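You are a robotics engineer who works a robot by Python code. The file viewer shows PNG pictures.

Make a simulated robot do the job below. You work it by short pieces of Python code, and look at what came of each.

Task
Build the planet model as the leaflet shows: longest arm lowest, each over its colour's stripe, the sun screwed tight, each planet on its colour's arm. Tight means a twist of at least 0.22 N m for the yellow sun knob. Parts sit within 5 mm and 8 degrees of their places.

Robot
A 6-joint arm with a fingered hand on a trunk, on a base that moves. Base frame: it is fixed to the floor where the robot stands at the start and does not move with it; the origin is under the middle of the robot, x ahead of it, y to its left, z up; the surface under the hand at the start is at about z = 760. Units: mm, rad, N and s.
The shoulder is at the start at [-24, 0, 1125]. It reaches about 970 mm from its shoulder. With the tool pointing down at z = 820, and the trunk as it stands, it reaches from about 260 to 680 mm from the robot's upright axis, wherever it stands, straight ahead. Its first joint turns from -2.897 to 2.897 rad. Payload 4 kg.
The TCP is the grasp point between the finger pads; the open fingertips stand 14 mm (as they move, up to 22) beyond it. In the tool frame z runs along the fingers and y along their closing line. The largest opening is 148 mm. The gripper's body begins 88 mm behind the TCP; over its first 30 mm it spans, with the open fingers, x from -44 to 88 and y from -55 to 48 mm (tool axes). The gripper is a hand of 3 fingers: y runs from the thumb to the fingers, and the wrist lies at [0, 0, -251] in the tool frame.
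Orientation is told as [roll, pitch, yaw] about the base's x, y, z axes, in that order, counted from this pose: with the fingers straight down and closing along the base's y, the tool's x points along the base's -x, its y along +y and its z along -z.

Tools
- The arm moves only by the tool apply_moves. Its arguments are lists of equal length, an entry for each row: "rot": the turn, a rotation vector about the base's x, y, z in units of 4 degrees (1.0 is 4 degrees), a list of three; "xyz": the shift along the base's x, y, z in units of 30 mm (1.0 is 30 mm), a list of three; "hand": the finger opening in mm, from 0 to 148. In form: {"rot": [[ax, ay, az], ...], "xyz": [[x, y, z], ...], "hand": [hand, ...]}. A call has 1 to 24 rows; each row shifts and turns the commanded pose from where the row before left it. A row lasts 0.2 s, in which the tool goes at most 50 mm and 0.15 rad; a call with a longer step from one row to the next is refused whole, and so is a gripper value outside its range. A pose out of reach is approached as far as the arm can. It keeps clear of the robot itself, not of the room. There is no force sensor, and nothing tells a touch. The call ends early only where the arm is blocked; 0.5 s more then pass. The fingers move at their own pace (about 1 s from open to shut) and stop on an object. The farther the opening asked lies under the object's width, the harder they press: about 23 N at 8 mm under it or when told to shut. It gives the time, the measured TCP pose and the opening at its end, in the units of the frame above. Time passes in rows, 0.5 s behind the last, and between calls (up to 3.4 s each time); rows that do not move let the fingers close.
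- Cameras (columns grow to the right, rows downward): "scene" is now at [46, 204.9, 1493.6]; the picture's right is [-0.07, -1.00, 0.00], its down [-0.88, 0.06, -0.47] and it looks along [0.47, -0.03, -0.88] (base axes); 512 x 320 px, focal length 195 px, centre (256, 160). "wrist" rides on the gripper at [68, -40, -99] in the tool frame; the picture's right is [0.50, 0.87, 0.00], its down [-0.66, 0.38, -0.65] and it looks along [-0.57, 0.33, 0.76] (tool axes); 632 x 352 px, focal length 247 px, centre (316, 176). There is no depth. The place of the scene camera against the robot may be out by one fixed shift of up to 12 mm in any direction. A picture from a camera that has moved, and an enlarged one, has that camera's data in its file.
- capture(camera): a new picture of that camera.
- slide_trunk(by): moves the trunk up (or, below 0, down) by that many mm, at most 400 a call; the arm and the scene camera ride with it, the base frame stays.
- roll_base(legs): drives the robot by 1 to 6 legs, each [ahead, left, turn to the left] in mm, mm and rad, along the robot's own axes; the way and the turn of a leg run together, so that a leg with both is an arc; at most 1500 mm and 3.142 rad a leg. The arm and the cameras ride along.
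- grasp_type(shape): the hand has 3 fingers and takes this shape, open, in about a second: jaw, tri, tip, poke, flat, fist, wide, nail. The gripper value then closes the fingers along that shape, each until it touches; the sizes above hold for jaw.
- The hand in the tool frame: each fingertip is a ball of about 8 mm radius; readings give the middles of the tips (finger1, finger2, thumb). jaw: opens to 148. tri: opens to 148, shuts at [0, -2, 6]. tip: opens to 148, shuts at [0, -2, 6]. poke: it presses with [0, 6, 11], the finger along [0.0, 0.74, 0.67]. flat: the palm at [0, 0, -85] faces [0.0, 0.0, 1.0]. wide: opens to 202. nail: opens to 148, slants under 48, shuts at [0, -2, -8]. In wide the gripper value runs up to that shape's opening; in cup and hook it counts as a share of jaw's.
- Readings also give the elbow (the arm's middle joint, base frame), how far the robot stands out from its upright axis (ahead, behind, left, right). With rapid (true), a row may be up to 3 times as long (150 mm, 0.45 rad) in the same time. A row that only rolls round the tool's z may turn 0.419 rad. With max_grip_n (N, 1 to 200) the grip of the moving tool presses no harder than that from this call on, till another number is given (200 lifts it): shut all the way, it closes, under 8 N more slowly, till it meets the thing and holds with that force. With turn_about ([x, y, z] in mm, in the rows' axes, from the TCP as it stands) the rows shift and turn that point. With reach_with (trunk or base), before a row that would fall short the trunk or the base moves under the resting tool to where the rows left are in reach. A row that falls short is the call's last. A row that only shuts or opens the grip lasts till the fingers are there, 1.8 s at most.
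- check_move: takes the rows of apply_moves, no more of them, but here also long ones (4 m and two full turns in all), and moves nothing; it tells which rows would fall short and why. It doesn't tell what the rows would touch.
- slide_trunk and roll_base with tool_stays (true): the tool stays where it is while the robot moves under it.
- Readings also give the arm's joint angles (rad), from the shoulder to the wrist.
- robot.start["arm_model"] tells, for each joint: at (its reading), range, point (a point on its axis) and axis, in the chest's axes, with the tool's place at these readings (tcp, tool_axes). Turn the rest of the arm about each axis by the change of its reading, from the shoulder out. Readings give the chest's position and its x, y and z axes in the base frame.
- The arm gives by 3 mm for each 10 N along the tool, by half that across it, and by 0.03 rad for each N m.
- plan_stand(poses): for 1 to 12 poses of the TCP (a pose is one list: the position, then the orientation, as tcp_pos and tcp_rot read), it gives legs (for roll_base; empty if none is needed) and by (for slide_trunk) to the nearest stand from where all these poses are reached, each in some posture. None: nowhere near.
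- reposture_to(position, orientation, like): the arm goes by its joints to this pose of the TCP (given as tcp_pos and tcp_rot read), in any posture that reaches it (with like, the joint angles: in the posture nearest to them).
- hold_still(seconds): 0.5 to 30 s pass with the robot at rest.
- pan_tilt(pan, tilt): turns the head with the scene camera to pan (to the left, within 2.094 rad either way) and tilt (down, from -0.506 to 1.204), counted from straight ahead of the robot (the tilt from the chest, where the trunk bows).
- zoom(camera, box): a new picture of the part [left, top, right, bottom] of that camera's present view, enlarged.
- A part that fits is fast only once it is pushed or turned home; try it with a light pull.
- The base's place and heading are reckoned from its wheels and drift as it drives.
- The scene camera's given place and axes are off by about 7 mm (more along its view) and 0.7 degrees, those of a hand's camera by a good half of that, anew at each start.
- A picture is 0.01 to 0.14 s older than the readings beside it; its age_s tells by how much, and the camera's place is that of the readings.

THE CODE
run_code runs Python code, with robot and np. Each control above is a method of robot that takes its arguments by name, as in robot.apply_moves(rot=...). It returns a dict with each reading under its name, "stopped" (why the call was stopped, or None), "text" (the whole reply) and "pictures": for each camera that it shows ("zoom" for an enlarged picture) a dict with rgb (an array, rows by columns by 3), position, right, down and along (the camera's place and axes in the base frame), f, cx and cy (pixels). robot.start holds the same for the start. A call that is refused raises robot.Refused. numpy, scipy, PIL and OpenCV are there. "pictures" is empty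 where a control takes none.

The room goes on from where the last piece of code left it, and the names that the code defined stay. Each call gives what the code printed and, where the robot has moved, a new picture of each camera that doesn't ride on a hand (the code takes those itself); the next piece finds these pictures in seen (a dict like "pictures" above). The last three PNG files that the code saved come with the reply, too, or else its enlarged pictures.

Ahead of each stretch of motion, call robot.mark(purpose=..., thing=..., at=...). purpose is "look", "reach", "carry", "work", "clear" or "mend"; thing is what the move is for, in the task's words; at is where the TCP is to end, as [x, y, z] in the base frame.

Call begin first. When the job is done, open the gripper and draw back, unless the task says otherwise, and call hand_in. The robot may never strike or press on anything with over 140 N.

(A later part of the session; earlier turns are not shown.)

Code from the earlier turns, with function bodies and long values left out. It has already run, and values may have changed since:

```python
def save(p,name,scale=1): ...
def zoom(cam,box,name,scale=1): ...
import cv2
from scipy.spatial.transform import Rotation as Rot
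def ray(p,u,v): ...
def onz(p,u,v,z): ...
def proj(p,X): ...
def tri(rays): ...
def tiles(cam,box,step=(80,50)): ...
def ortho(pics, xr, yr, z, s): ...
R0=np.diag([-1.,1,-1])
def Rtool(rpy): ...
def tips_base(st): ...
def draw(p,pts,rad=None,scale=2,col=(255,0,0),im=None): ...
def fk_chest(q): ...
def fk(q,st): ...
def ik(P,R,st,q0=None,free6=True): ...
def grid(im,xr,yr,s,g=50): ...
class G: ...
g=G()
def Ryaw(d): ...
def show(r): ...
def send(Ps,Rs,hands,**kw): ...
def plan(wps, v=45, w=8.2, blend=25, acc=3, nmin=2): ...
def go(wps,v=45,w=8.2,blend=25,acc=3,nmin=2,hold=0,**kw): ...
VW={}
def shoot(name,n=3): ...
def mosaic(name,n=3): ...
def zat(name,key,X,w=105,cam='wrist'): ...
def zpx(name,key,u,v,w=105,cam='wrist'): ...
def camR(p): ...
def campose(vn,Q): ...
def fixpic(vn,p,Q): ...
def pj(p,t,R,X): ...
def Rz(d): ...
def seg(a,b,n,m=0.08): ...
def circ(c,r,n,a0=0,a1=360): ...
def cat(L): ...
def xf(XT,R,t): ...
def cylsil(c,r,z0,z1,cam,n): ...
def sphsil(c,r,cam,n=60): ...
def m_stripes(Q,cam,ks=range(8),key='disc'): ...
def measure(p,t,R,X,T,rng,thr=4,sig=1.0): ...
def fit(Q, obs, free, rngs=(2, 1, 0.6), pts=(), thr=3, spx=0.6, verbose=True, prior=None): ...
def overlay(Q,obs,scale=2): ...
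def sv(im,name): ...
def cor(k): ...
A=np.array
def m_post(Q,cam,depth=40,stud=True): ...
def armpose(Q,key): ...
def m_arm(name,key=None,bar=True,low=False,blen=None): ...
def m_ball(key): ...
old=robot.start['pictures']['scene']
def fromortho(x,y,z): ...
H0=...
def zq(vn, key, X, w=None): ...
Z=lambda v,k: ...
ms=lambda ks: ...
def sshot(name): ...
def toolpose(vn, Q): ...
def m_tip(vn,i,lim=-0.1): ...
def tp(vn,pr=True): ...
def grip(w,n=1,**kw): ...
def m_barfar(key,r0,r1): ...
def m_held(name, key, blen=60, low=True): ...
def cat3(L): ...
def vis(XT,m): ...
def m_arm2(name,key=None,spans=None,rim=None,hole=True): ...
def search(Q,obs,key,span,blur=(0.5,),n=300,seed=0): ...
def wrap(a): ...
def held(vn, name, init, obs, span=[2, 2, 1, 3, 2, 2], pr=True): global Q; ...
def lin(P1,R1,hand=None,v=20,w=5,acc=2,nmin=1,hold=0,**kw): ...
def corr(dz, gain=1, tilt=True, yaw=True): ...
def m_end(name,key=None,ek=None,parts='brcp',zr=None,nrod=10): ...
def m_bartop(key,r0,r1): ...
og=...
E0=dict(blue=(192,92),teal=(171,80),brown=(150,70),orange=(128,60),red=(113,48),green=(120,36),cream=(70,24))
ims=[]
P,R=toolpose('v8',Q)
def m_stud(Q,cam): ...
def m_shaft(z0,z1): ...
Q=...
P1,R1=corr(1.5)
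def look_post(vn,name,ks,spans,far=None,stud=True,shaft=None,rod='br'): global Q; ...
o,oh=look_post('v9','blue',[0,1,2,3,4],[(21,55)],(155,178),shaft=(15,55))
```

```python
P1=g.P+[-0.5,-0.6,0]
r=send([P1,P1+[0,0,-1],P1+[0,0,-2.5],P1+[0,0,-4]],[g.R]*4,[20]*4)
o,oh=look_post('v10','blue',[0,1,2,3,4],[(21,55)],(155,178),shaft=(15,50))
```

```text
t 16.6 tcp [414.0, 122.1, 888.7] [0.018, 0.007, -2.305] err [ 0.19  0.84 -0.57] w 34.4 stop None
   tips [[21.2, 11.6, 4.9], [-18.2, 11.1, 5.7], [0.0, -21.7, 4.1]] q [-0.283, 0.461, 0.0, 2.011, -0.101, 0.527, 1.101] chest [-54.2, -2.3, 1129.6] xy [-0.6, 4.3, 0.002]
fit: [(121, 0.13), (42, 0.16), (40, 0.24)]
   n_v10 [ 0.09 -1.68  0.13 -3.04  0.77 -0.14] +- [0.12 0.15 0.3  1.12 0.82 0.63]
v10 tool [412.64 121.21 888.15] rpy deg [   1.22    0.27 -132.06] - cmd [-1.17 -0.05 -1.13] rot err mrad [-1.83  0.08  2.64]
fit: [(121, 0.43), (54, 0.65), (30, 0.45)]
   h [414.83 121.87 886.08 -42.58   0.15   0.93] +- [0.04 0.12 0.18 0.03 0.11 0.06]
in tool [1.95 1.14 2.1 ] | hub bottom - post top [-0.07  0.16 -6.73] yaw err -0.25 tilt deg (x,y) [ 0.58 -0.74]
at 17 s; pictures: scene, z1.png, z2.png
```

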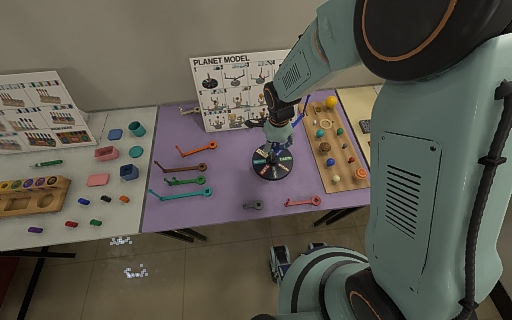

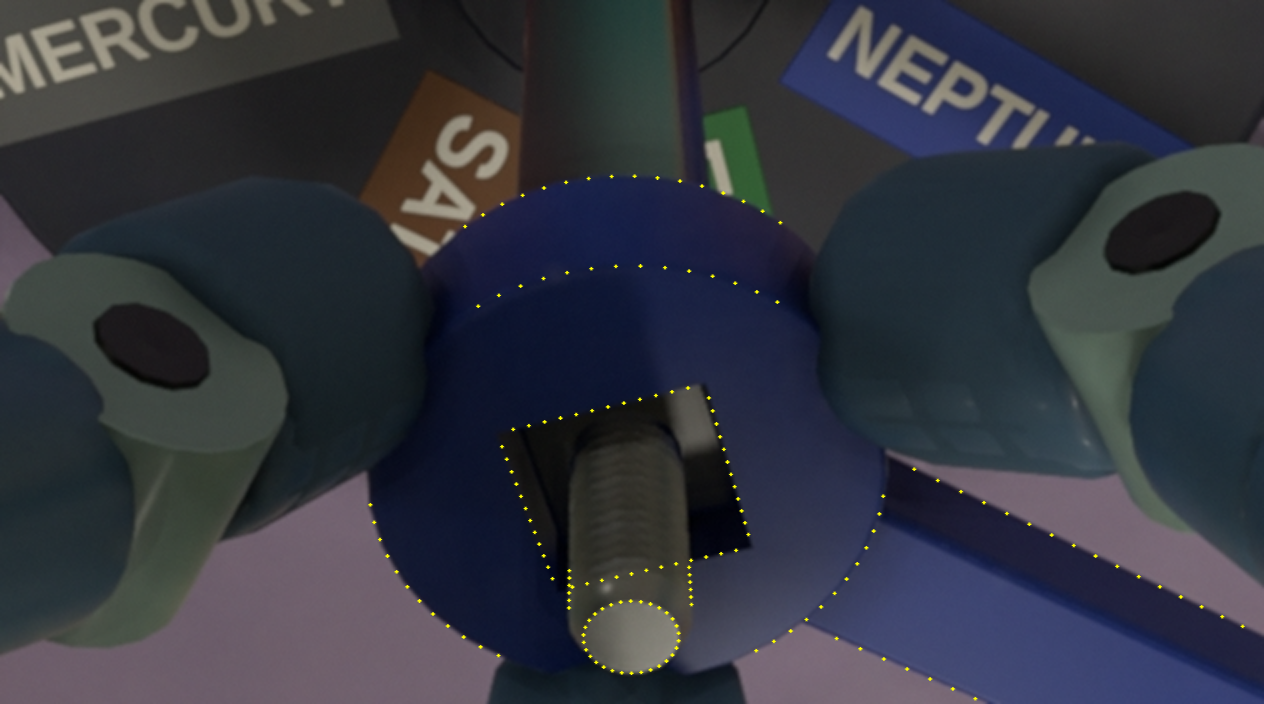

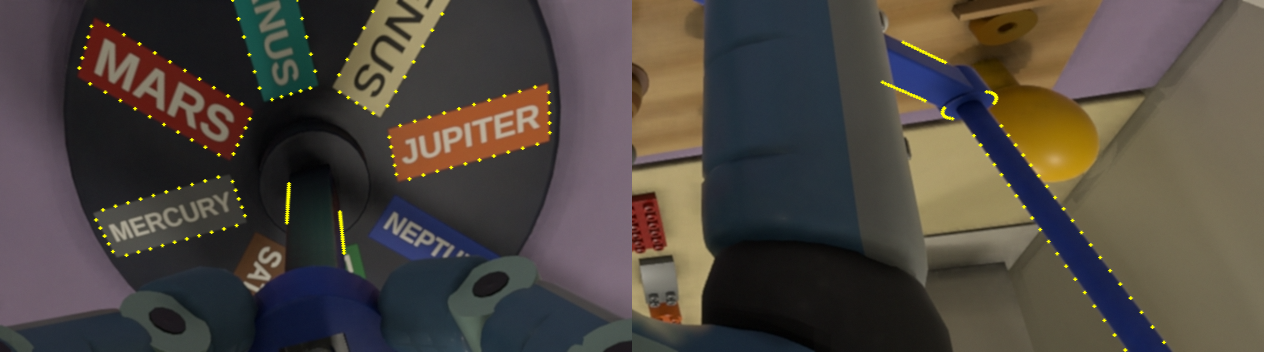

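```python
robot.mark(purpose='carry',thing='blue arm',at=[414,121,822])
r=lin([g.P[0],g.P[1],823],g.R,v=14,acc=2)
o,oh=look_post('v11','blue',[0,1,2,3],[(21,55)],(155,178),stud=False)
save(VW['v11']['full'],'z3.png',2)
```

```text
t 18.2 tcp [414.2, 122.5, 822.7] [0.019, 0.006, -2.304] err [ 0.39  1.24 -0.3 ] w 33.7 stop None
   tips [[21.2, 11.6, 4.9], [-18.7, 11.0, 5.3], [0.7, -21.8, 5.5]] q [-0.278, 0.611, 0.0, 2.0, -0.131, 0.391, 1.129] chest [-54.2, -2.3, 1129.6] xy [-0.6, 4.3, 0.002]
fit: [(75, 0.12)]
   n_v11 [-0.4   0.49 -0.62 -0.24  0.15 -0.57] +- [0.35 0.37 0.23 2.35 1.89 1.14]
v11 tool [412.96 121.07 823.01] rpy deg [   1.15    0.41 -132.04] - cmd [-0.85 -0.19  0.01] rot err mrad [ 0.77 -0.6   2.9 ]
fit: [(102, 0.23), (54, 0.76), (28, 0.29)]
   h [414.79 121.71 820.53 -43.16   0.72   0.55] +- [0.04 0.12 0.2  0.04 0.12 0.06]
in tool [1.68 0.88 2.51] | hub bottom - post top [  0.02   0.03 -72.29] yaw err -0.83 tilt deg (x,y) [-0.09 -0.9 ]
at 18 s; pictures: scene, z1.png, z2.png, z3.png
```

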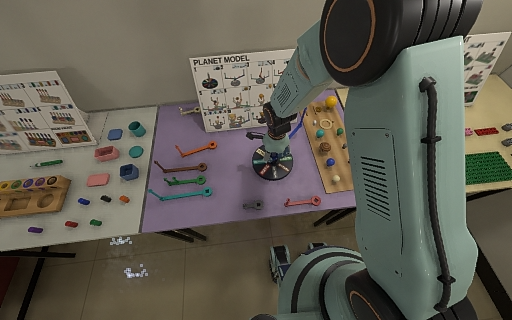

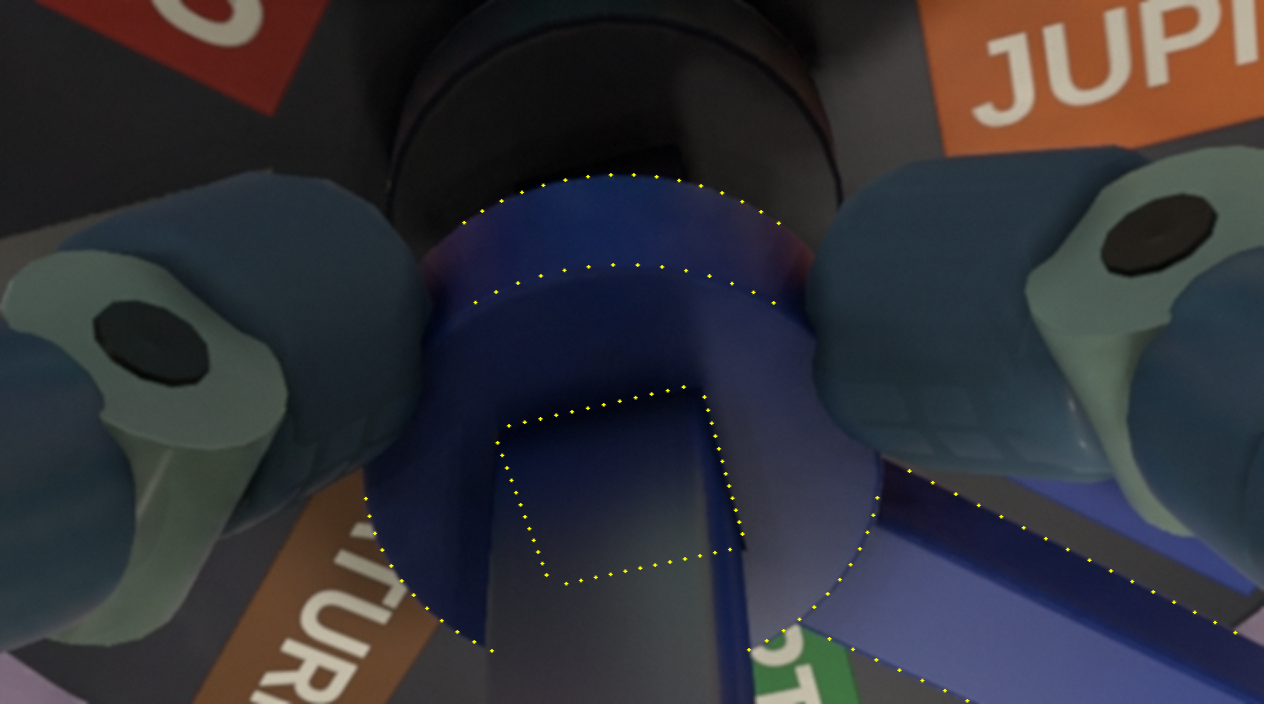

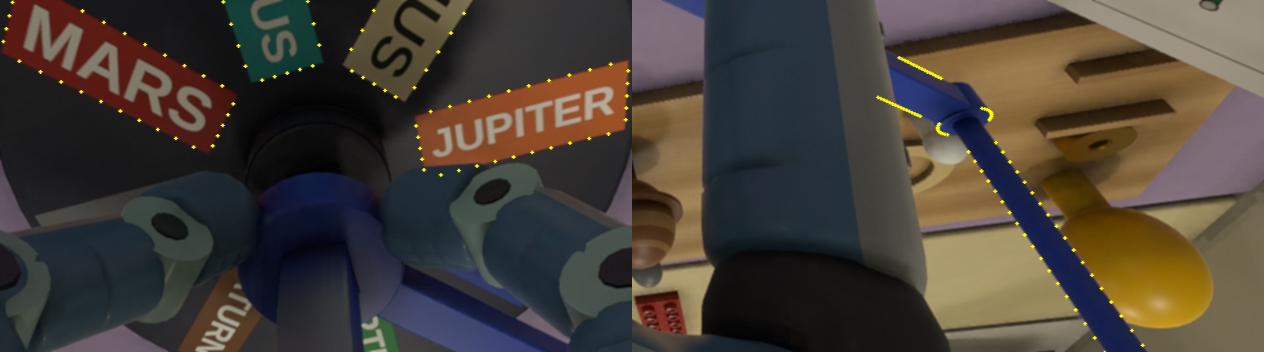

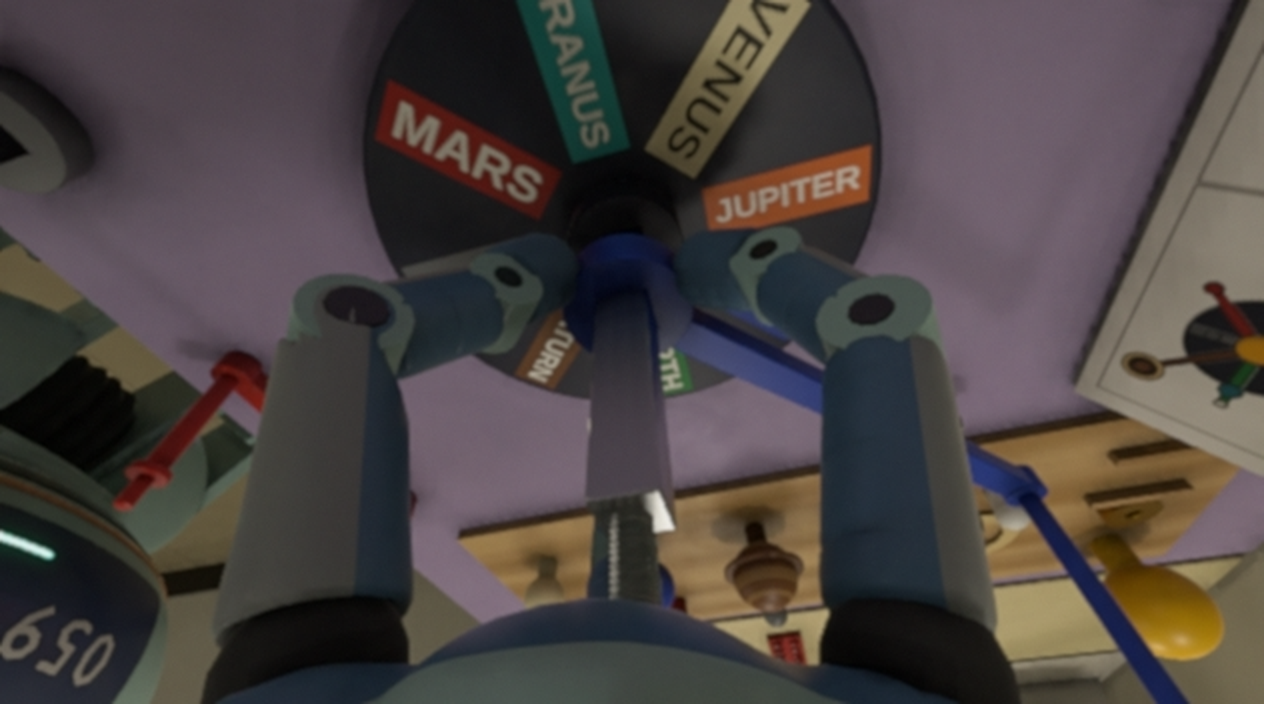

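```python
robot.mark(purpose='clear',thing='blue arm',at=[414,121,823])
r=grip(54)
shoot('v12',0);save(VW['v12']['full'],'z1.png',2)
sshot('s12');save(zq('s12','a',[450,80,820],100),'z2.png',2)
```

```text
t 19.4 tcp [414.1, 122.6, 823.0] [0.02, 0.009, -2.306] err [0.29 1.34 0.  ] w 55.2 stop None
   tips [[29.8, 17.8, 6.2], [-30.6, 17.6, 5.7], [-0.2, -35.2, 5.6]] q [-0.278, 0.609, 0.0, 2.002, -0.133, 0.389, 1.133] chest [-54.3, -2.3, 1129.6] xy [-0.6, 4.3, 0.002]
at 19 s; pictures: scene, z1.png, z2.png
```

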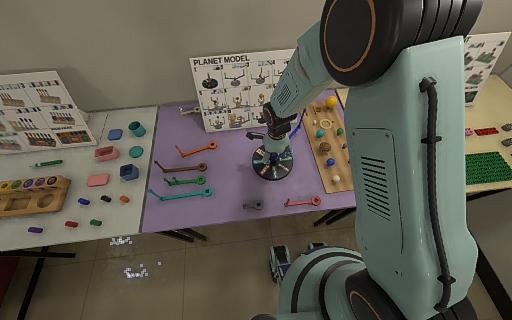

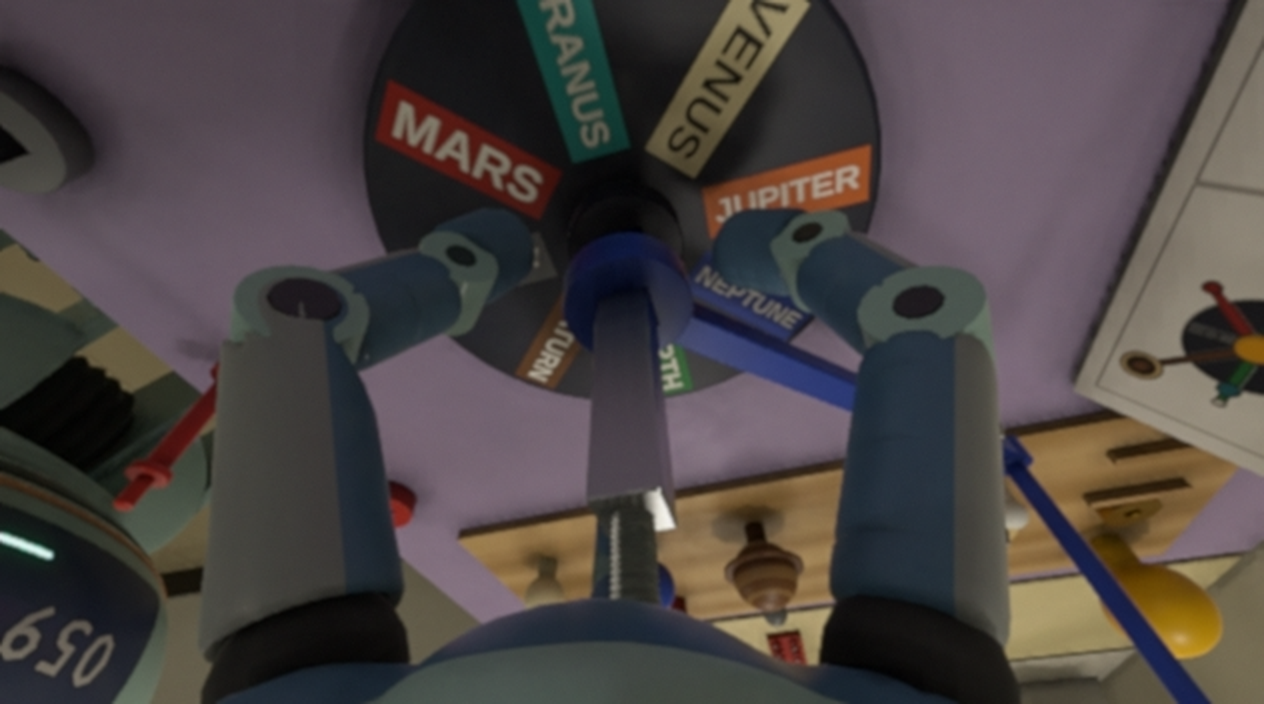

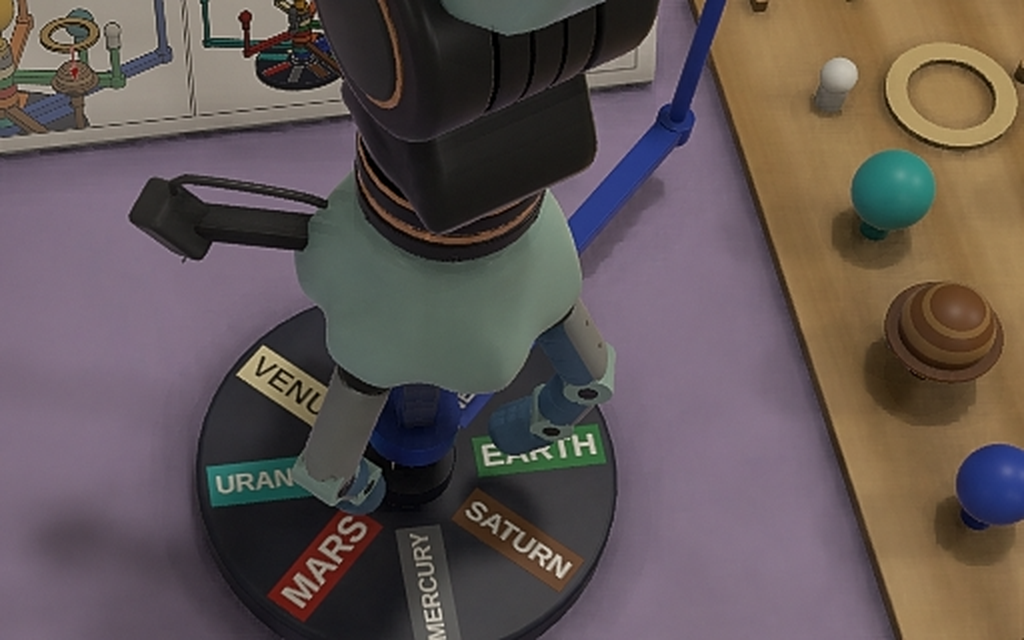

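```python
def go(wps,v=45,w=8.2,blend=25,acc=3,nmin=2,hold=0,tilt=None,**kw):
    # the opening changes in steps (at each waypoint's segment); a small tilt of the tool is eased to `tilt`
    W=[list(a[:4])+[i+1] for i,a in enumerate(wps)];h0=g.hand;g.hand=0
    try: T=plan(W,v,w,blend,acc,nmin)
    finally: g.hand=h0
    if hold: T=np.vstack([T]+[T[-1:]]*hold)
    H=[wps[int(np.clip(np.ceil(a-1e-6),1,len(wps)))-1][4] for a in T[:,4]]
    t0=Rot.from_matrix(g.R@Ryaw(g.yaw).T).as_rotvec();t1=np.zeros(3) if tilt is None else np.radians(tilt)
    u=np.linspace(0,1,len(T)+1)[1:]
    r=send(T[:,:3],[Rot.from_rotvec(t0+(t1-t0)*a).as_matrix()@Ryaw(y) for a,y in zip(u,T[:,3])],H,**kw); g.yaw=T[-1,3]; return r
robot.mark(purpose='clear',thing='blue arm',at=[414,121,930])
h=Q['teal'];psi=h[3]+14-210
robot.mark(purpose='reach',thing='teal arm',at=[h[0],h[1],774.5])
r=go([[g.P[0],g.P[1],945,g.yaw,54],[h[0]+15,h[1]-35,880,psi,44],[h[0]+.6,h[1]+1.2,803,psi,44]],blend=28)
def look_arm(vn,name,spans=None,extra=(),w=160):
    global Q
    shoot(vn,0);Q['n_'+vn]=np.zeros(6);zq(vn,name,Q[name][:3],w)
    o=[(vn,Z(vn,name),m_arm2(name,None,spans if spans is not None else [(21,50)]))]
    Q0=Q[name].copy()
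    Q=search(Q,o,name,[3,3,1,2],blur=(1,.4),n=200);Q=fit(Q,o,{name:[5,5,2,5]},rngs=(.8,.5,.3),thr=1.5)
    print('moved',Q[name]-Q0);P,R=tp(vn);print('hub - tool',Q[name][:3]-P)
    sv(overlay(Q,o),'z1.png');save(VW[vn]['full'],'z2.png',1.5);return Q[name][:3]-P
d=look_arm('v13','teal')
```

```text
t 22.2 tcp [303.0, 387.7, 802.7] [0.0, 0.002, -1.762] err [-0.03 -0.24 -0.3 ] w 43.5 stop None
   tips [[25.3, 14.5, 5.4], [-25.3, 15.0, 6.1], [0.1, -30.4, 5.4]] q [-0.862, 0.778, 0.0, 1.785, -0.211, 0.501, 1.232] chest [-54.2, -2.3, 1129.6] xy [-0.6, 4.3, 0.002]
fit: [(150, 0.35)]
   teal [302.33 386.7  772.49  95.17] +- [0.04 0.12 0.2  0.17]
moved [-0.09 -0.04  0.89  0.05]
v13 tool [301.51 386.26 803.02] rpy deg [  -0.02    0.06 -100.92] - cmd [-1.51 -1.68  0.02] rot err mrad [ 1.06  0.17 -0.54]
hub - tool [  0.82   0.44 -30.53]
at 22 s; pictures: scene, z1.png, z2.png
```

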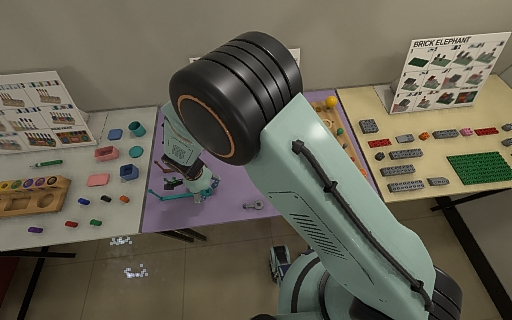

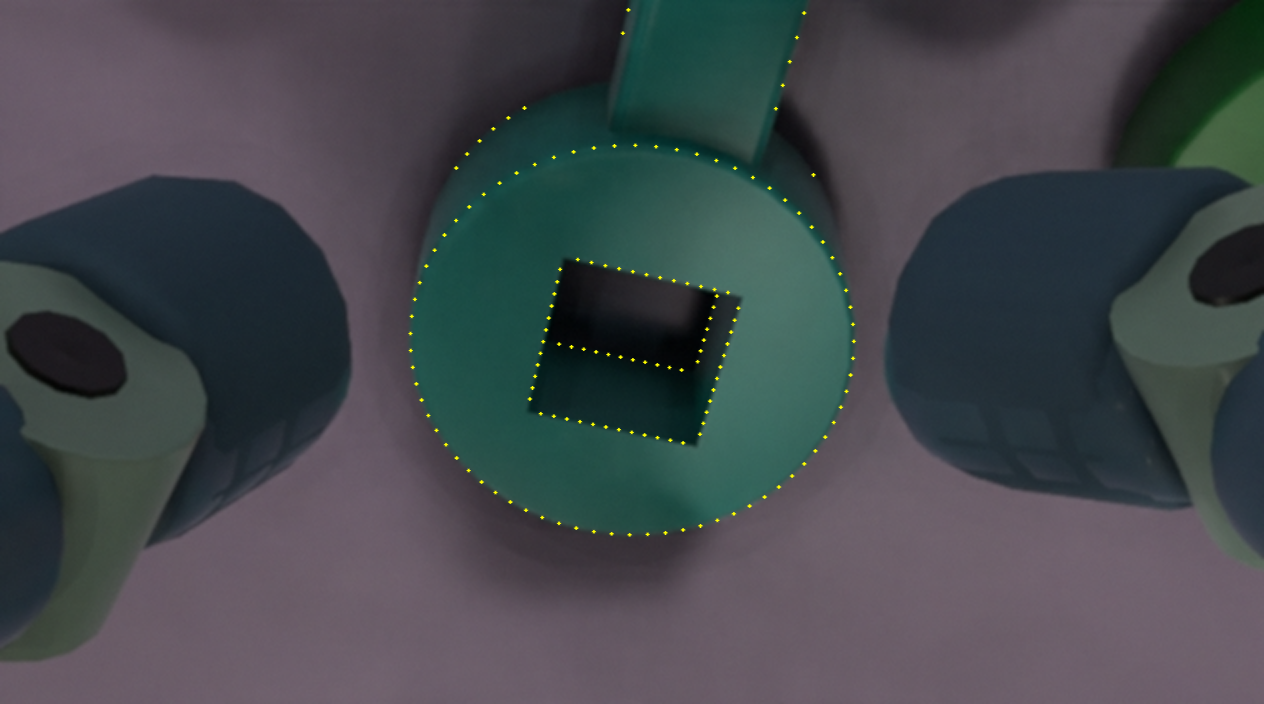

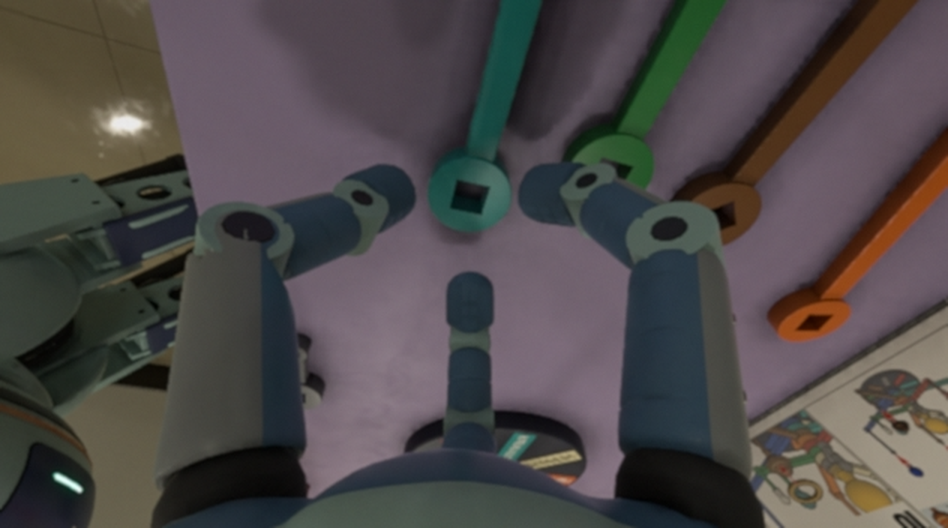

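```python
def take_arm(vn,name,d,spans=[(21,55)],hz=2.3):
    global Q
    lin(g.P+d+[0,0,hz],g.R,v=14,acc=2)
    grip(20,max_grip_n=20)
    shoot(vn,0);Q['n_'+vn]=np.zeros(6);zpx(vn,'hub',315,135,180)
    P,R=toolpose(vn,Q)
    oh=[(vn,Z(vn,'hub'),m_arm2(name,'h',spans,rim=True))]
    held(vn,name,(A([1,.3,2.6]),R.T@Rz(Q[name][3])),oh,span=[2.5,2.5,1,4,1,1])
    sv(overlay(Q,oh),'z1.png')
take_arm('v14','teal',d)
```

```text
t 23.3 tcp [303.2, 388.9, 775.4] [0.0, 0.002, -1.762] err [-0.64  0.52  0.63] w 43.4 stop None
   tips [[25.3, 14.5, 5.4], [-25.6, 14.4, 6.1], [0.1, -30.4, 5.4]] q [-0.855, 0.841, 0.0, 1.759, -0.223, 0.461, 1.241] chest [-54.4, -2.4, 1129.6] xy [-0.6, 4.3, 0.002]
t 24.0 tcp [303.2, 388.9, 775.0] [0.0, 0.002, -1.762] err [-0.64  0.52  0.23] w 32.5 stop None
   tips [[20.1, 11.1, 5.2], [-20.2, 11.5, 6.0], [0.0, -23.7, 6.0]] q [-0.855, 0.841, 0.0, 1.759, -0.222, 0.461, 1.239] chest [-54.2, -2.2, 1129.6] xy [-0.6, 4.3, 0.002]
fit: [(121, 0.32)]
   h [303.09 388.37 771.52  95.25   0.37  -0.13] +- [0.06 0.17 0.23 0.11 0.31 0.26]
in tool [-0.17  0.25  2.4 ] | hub bottom - post top [-111.77  266.53 -121.3 ] yaw err 2.58 tilt deg (x,y) [ 0.38 -0.09]
at 24 s; pictures: scene, z1.png
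```

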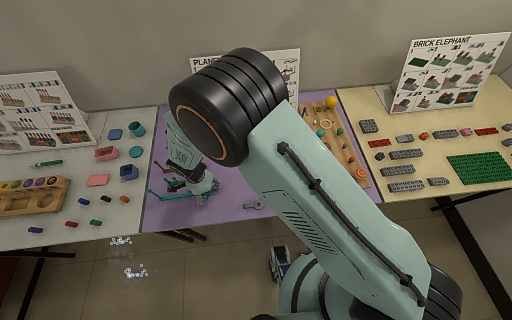

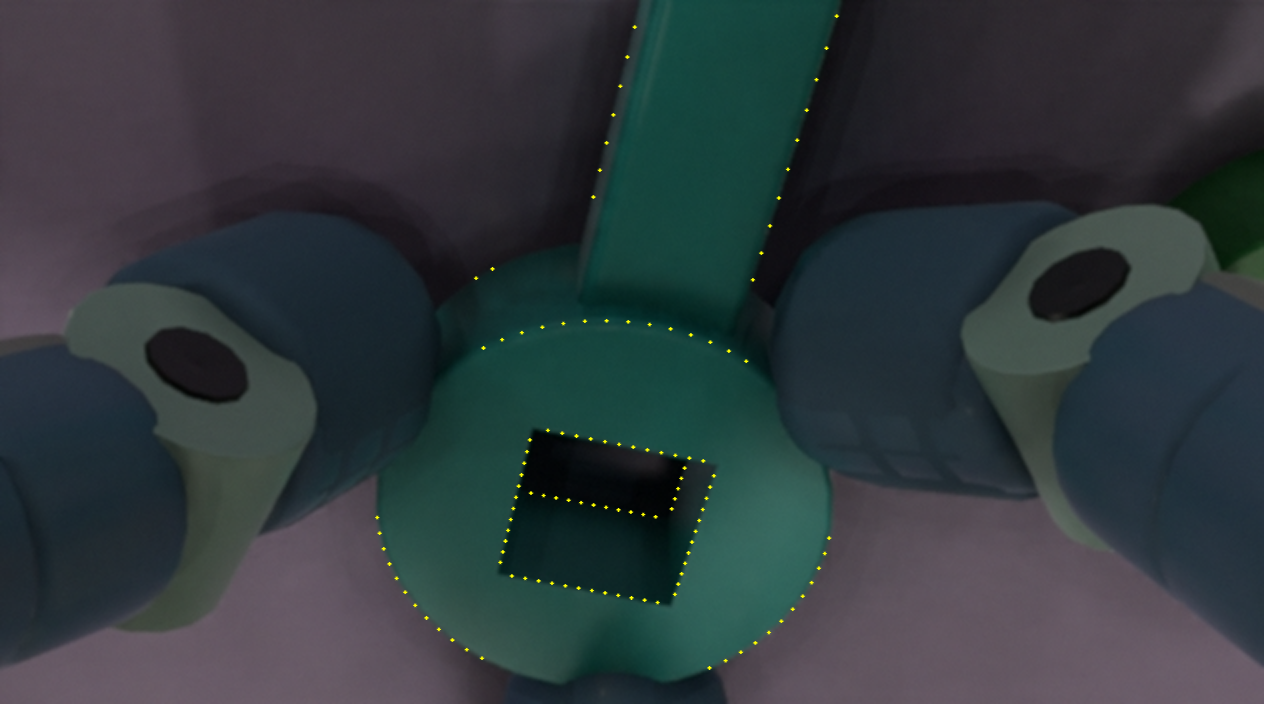

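```python
def go(wps,v=45,w=8.2,blend=25,a=16,hold=0,tilt=None,dry=False,**kw):
    # wps: [x,y,z,yaw,hand(,speed mm/row)]; corners rounded, smooth speed profile; opening changes in steps
    W=np.array([[*g.P,g.yaw,0]]+[list(p[:4])+[i+1] for i,p in enumerate(wps)],float);VS=[p[5] if len(p)>5 else v for p in wps]
    d=[max(np.linalg.norm(b[:3]-c[:3]),abs(b[3]-c[3])*v/w,1e-3) for c,b in zip(W[:-1],W[1:])]
    pts=[W[0]]
    def line(b): 
        c=pts[-1];pts.extend(c+(b-c)*t for t in np.linspace(0,1,60)[1:])
    for i in range(1,len(W)-1):
        bl=blend[i-1] if isinstance(blend,(list,tuple)) else blend
        c=W[i]+(W[i-1]-W[i])*min(0.5 if i>1 else .9,bl/d[i-1]); b=W[i]+(W[i+1]-W[i])*min(0.5,bl/d[i]);line(c)
        pts.extend((1-t)**2*c+2*t*(1-t)*W[i]+t*t*b for t in np.linspace(0,1,30)[1:])
    line(W[-1]);pts=np.array(pts)
    ds=np.maximum(np.maximum(np.linalg.norm(np.diff(pts[:,:3],axis=0),axis=1),np.abs(np.diff(pts[:,3]))*v/w),1e-6)
    sg=lambda x:int(np.clip(np.ceil(x-1e-6),1,len(wps)))-1
    vl=np.array([VS[sg(x)] for x in pts[:,4]],float);vl[0]=vl[-1]=min(3,vl[-1])
    for i in range(1,len(vl)): vl[i]=min(vl[i],np.sqrt(vl[i-1]**2+2*a*ds[i-1]))
    for i in range(len(vl)-2,-1,-1): vl[i]=min(vl[i],np.sqrt(vl[i+1]**2+2*a*ds[i]))
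    tt=np.r_[0,np.cumsum(2*ds/(vl[1:]+vl[:-1]))];n=int(np.ceil(tt[-1]));u=np.arange(1,n+1)/n
    T=np.stack([np.interp(u*tt[-1],tt,pts[:,j]) for j in range(5)],1)
    H=[wps[sg(x)][4] for x in T[:,4]]
    t0=Rot.from_matrix(g.R@Ryaw(g.yaw).T).as_rotvec();t1=np.zeros(3) if tilt is None else np.radians(tilt)
    Rs=[Rot.from_rotvec(t0+(t1-t0)*x).as_matrix()@Ryaw(y) for x,y in zip(u,T[:,3])];Ps=list(T[:,:3])
    if dry: return T,Rs,H
    r=send(Ps+Ps[-1:]*hold,Rs+Rs[-1:]*hold,H+H[-1:]*hold,**kw); g.yaw=T[-1,3]; return r
g.bias=A([-1.15,-0.5,-0.6])
def post_target(psi,dz=3):
    top=Q['disc'][:3]+[0,0,Q['post'][1]+dz]
    return top-Ryaw(psi)@(g.inh[0]+[0,0,g.foot])-g.bias
psi=g.yaw-g.err[1];P1=post_target(psi);print(P1,psi)
robot.mark(purpose='carry',thing='teal arm',at=[P1[0],P1[1],820])
r=go([[g.P[0],g.P[1],870,g.yaw,20],[P1[0],P1[1],948,psi,20],[*P1,psi,20,14]],blend=[60,22])
o,oh=look_post('v15','teal',[0,1,3,4],[(21,55)],rod=None)
```

```text
[415.73 122.59 898.81] -103.46418571263867
t 27.3 tcp [415.0, 122.2, 898.0] [0.003, -0.003, -1.807] err [-0.73 -0.39 -0.81] w 33.3 stop None
   tips [[18.8, 10.5, 5.2], [-20.2, 11.5, 6.0], [-0.2, -22.6, 3.9]] q [-0.279, 0.449, 0.0, 1.99, -0.073, 0.578, 0.576] chest [-54.3, -2.3, 1129.6] xy [-0.6, 4.3, 0.002]
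fit: [(93, 0.13), (42, 0.27)]
   n_v15 [-0.57  0.34 -0.73 -1.98  0.71 -0.15] +- [0.14 0.15 0.34 1.12 0.99 0.68]
v15 tool [414.49 122.03 898.68] rpy deg [   0.25   -0.27 -103.55] - cmd [-1.24 -0.56 -0.13] rot err mrad [-5.66 -3.16 -1.5 ]
fit: [(98, 0.26)]
   h [415.18 121.65 896.57  93.2    0.4    0.79] +- [0.06 0.18 0.24 0.13 0.34 0.34]
in tool [-0.2   0.75  2.11] | hub bottom - post top [ 0.32 -0.37  3.75] yaw err 0.52 tilt deg (x,y) [0.35 0.81]
at 27 s; pictures: scene, z1.png, z2.png
```

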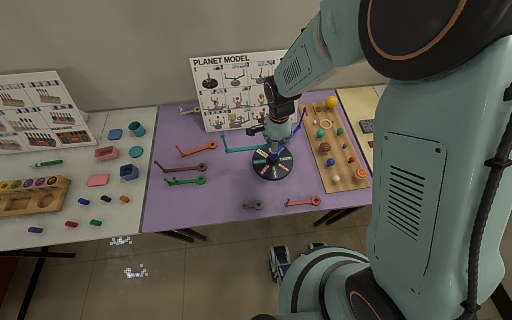

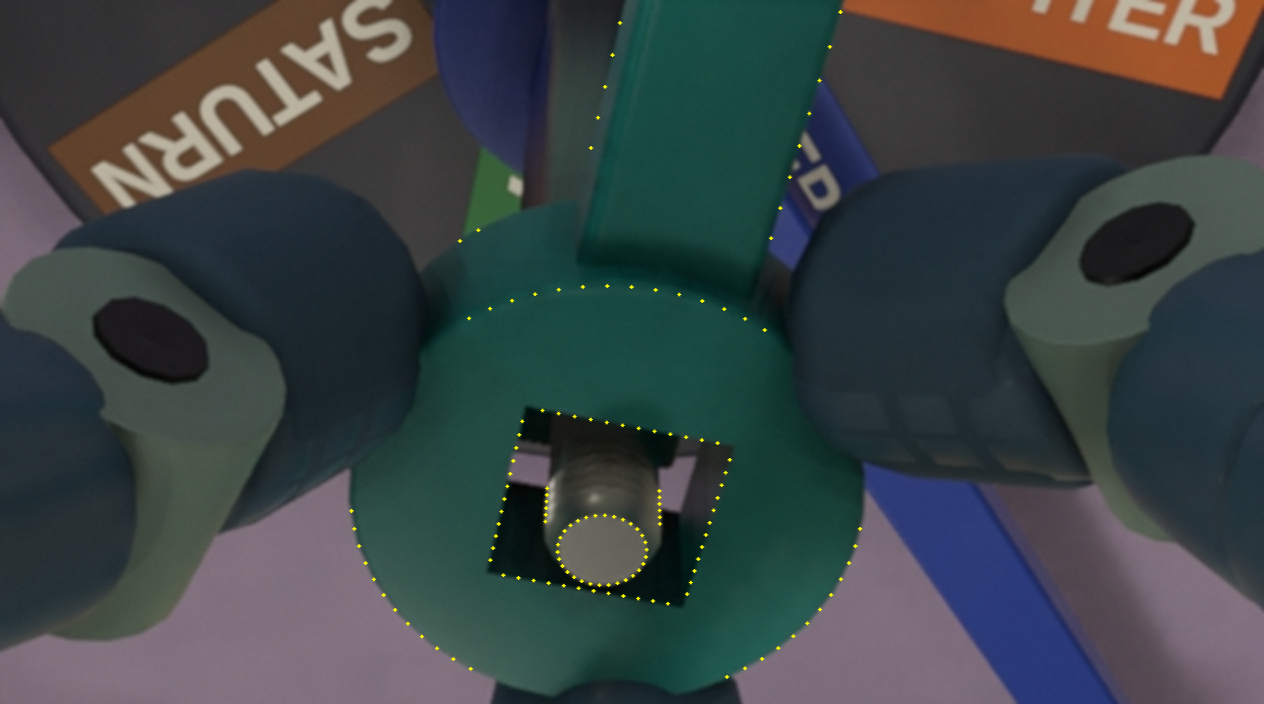

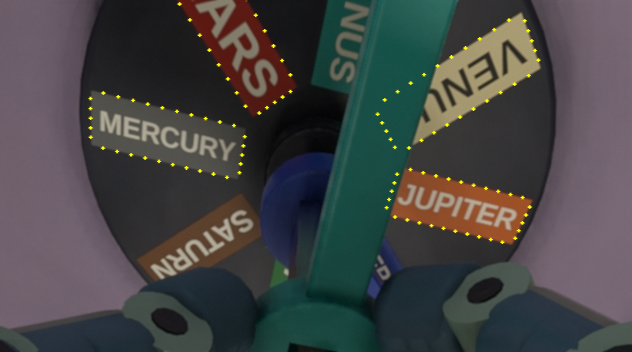

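```python
def feed(depth=5,step=2.2,tilt=False):
    P1,R1=corr(1.5,tilt=tilt);n=int(np.ceil((depth+1.5)/step));Ps=[P1]+[P1-[0,0,(depth+1.5)*(i+1)/n] for i in range(n)]
    r=send(Ps,[R1]*len(Ps),[g.hand]*len(Ps));g.yaw+=wrap(Rot.from_matrix(g.R@R0.T).as_euler('xyz',degrees=True)[2]-g.yaw);return r
feed()
o,oh=look_post('v16','teal',[0,3,4],[(21,55)],rod=None)
```

```text
t 28.5 tcp [415.0, 122.0, 888.6] [0.003, -0.004, -1.814] err [-0.41 -0.97 -1.46] w 33.3 stop None
   tips [[20.0, 11.9, 6.0], [-18.6, 11.8, 5.6], [-0.2, -22.6, 3.9]] q [-0.279, 0.469, 0.0, 1.993, -0.079, 0.553, 0.59] chest [-54.2, -2.3, 1129.6] xy [-0.6, 4.3, 0.002]
fit: [(77, 0.15), (42, 0.17)]
   n_v16 [-1.25 -0.06 -0.17 -1.81  0.53 -0.67] +- [0.14 0.17 0.36 1.24 1.   0.78]
v16 tool [413.81 122.1  888.49] rpy deg [   0.31   -0.32 -104.02] - cmd [-1.6  -0.86 -1.57] rot err mrad [-6.73 -3.99 -0.57]
fit: [(94, 0.23)]
   h [414.58 121.79 886.36  93.17   0.55   0.83] +- [0.05 0.18 0.23 0.13 0.34 0.34]
in tool [-0.11  0.82  2.13] | hub bottom - post top [-0.3  -0.25 -6.46] yaw err 0.49 tilt deg (x,y) [0.5  0.86]
at 29 s; pictures: scene, z1.png, z2.png
```

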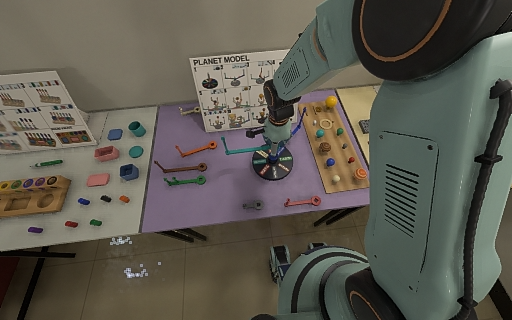

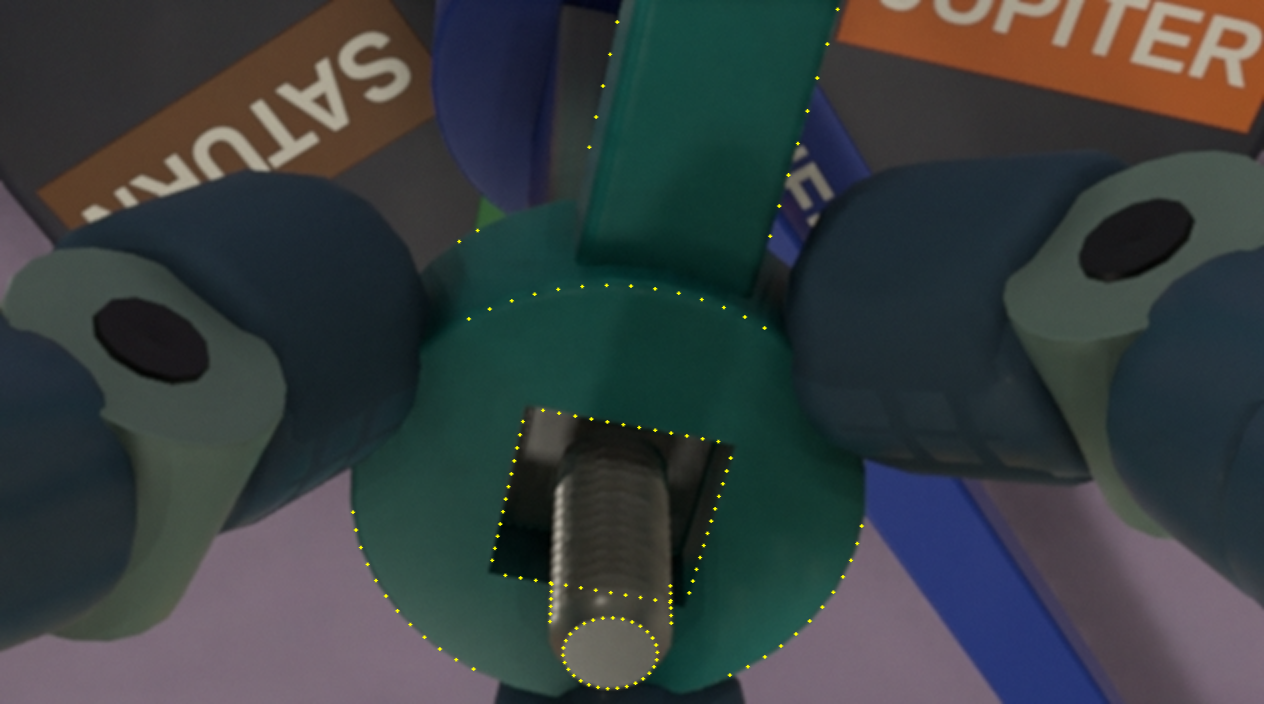

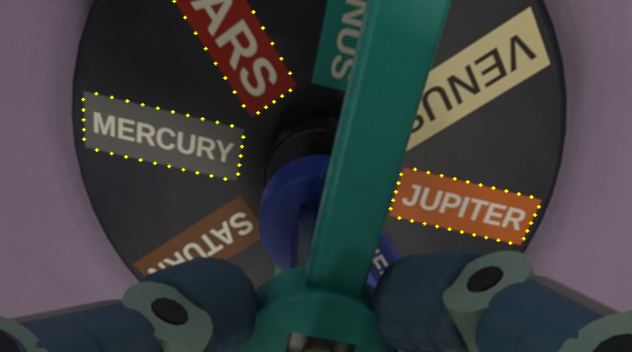

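```python
r=go([[g.P[0]+.3,g.P[1]+.2,838,g.yaw,20,16],[g.P[0]+.3,g.P[1]+.2,822,g.yaw,20,5]],blend=1)
o,oh=look_post('v17','teal',[0,3,4],[(21,55)],rod=None,stud=False)
sshot('s17');save(zq('s17','a',[430,130,820],130),'z3.png',2)
```

```text
t 30.6 tcp [414.9, 123.3, 820.8] [0.003, -0.004, -1.814] err [-0.81  0.13 -1.2 ] w 33.4 stop None
   tips [[19.2, 10.8, 4.8], [-19.6, 10.5, 4.4], [-0.2, -22.6, 3.9]] q [-0.274, 0.623, 0.0, 1.979, -0.101, 0.414, 0.609] chest [-54.3, -2.5, 1129.6] xy [-0.6, 4.3, 0.002]
fit: [(44, 0.29)]
   n_v17 [ 0.24 -0.13 -0.75  0.11 -0.22 -0.46] +- [0.37 0.41 0.38 2.37 2.09 1.44]
v17 tool [414.61 122.48 821.63] rpy deg [   0.19   -0.26 -104.04] - cmd [-1.09 -0.68 -0.37] rot err mrad [-5.18 -2.21 -0.95]
fit: [(79, 0.54)]
   h [414.94 123.01 820.65  92.81   0.1    0.57] +- [0.06 0.24 0.31 0.16 0.39 0.47]
in tool [0.6  0.19 0.97] | hub bottom - post top [  0.15   1.04 -72.16] yaw err 0.13 tilt deg (x,y) [0.07 0.57]
at 31 s; pictures: scene, z1.png, z2.png, z3.png
```

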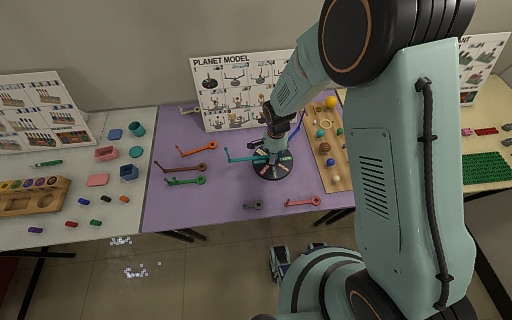

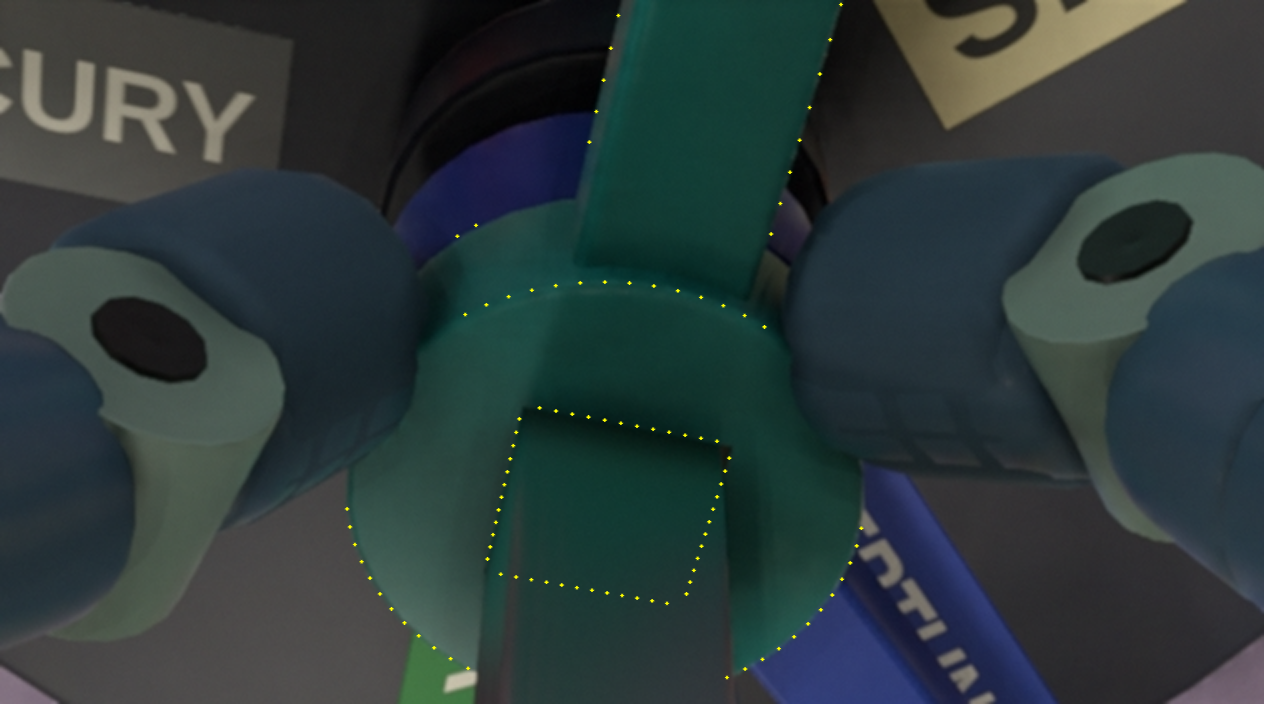

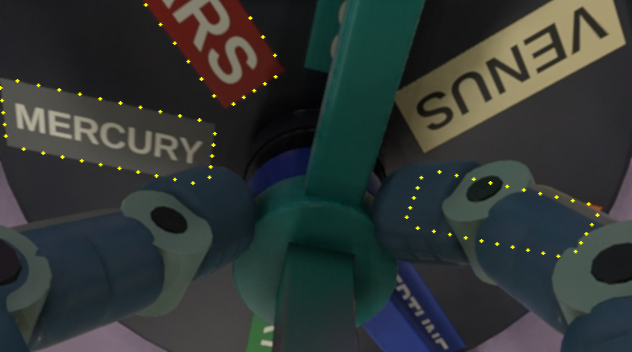

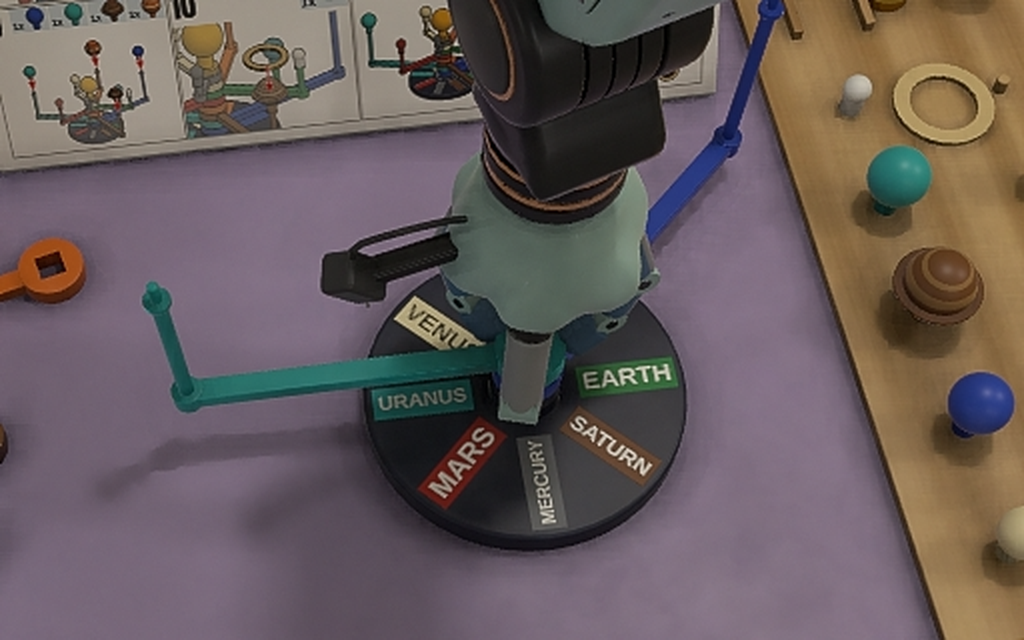

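```python
robot.mark(purpose='clear',thing='teal arm',at=[415,122,950])
grip(44)
h=Q['brown'];psi=h[3]-5-210
robot.mark(purpose='reach',thing='brown arm',at=[h[0],h[1],774.5])
r=go([[g.P[0],g.P[1],962,g.yaw,44],[h[0]+1.2,h[1]+1.4,962,psi,44],[h[0]+1.2,h[1]+1.4,803,psi,44]],blend=[40,60])
d=look_arm('v18','brown')
```

```text
t 31.9 tcp [414.9, 123.4, 820.9] [0.003, -0.003, -1.814] err [-0.81  0.23 -1.1 ] w 44.4 stop None
   tips [[25.1, 13.7, 5.3], [-26.4, 14.7, 6.3], [0.1, -30.2, 6.0]] q [-0.274, 0.621, 0.0, 1.979, -0.099, 0.412, 0.607] chest [-54.3, -2.3, 1129.6] xy [-0.6, 4.3, 0.002]
t 35.3 tcp [412.2, 413.3, 800.0] [-0.003, -0.002, -2.131] err [ 1.15  0.18 -3.  ] w 43.9 stop None
   tips [[26.7, 14.5, 5.8], [-26.4, 14.7, 6.3], [0.1, -30.2, 6.0]] q [-0.75, 0.941, 0.0, 1.374, -0.133, 0.738, 1.405] chest [-54.3, -2.3, 1129.6] xy [-0.6, 4.3, 0.002]
fit: [(149, 0.49)]
   brown [409.35 412.46 771.89  92.62] +- [0.03 0.15 0.24 0.18]
moved [-0.5   0.74  0.29 -0.01]
v18 tool [410.02 412.34 800.59] rpy deg [  -0.15   -0.25 -122.13] - cmd [-1.04 -0.78 -2.41] rot err mrad [-2.26  4.62  4.28]
hub - tool [ -0.67   0.12 -28.71]
at 35 s; pictures: scene, z1.png, z2.png
```

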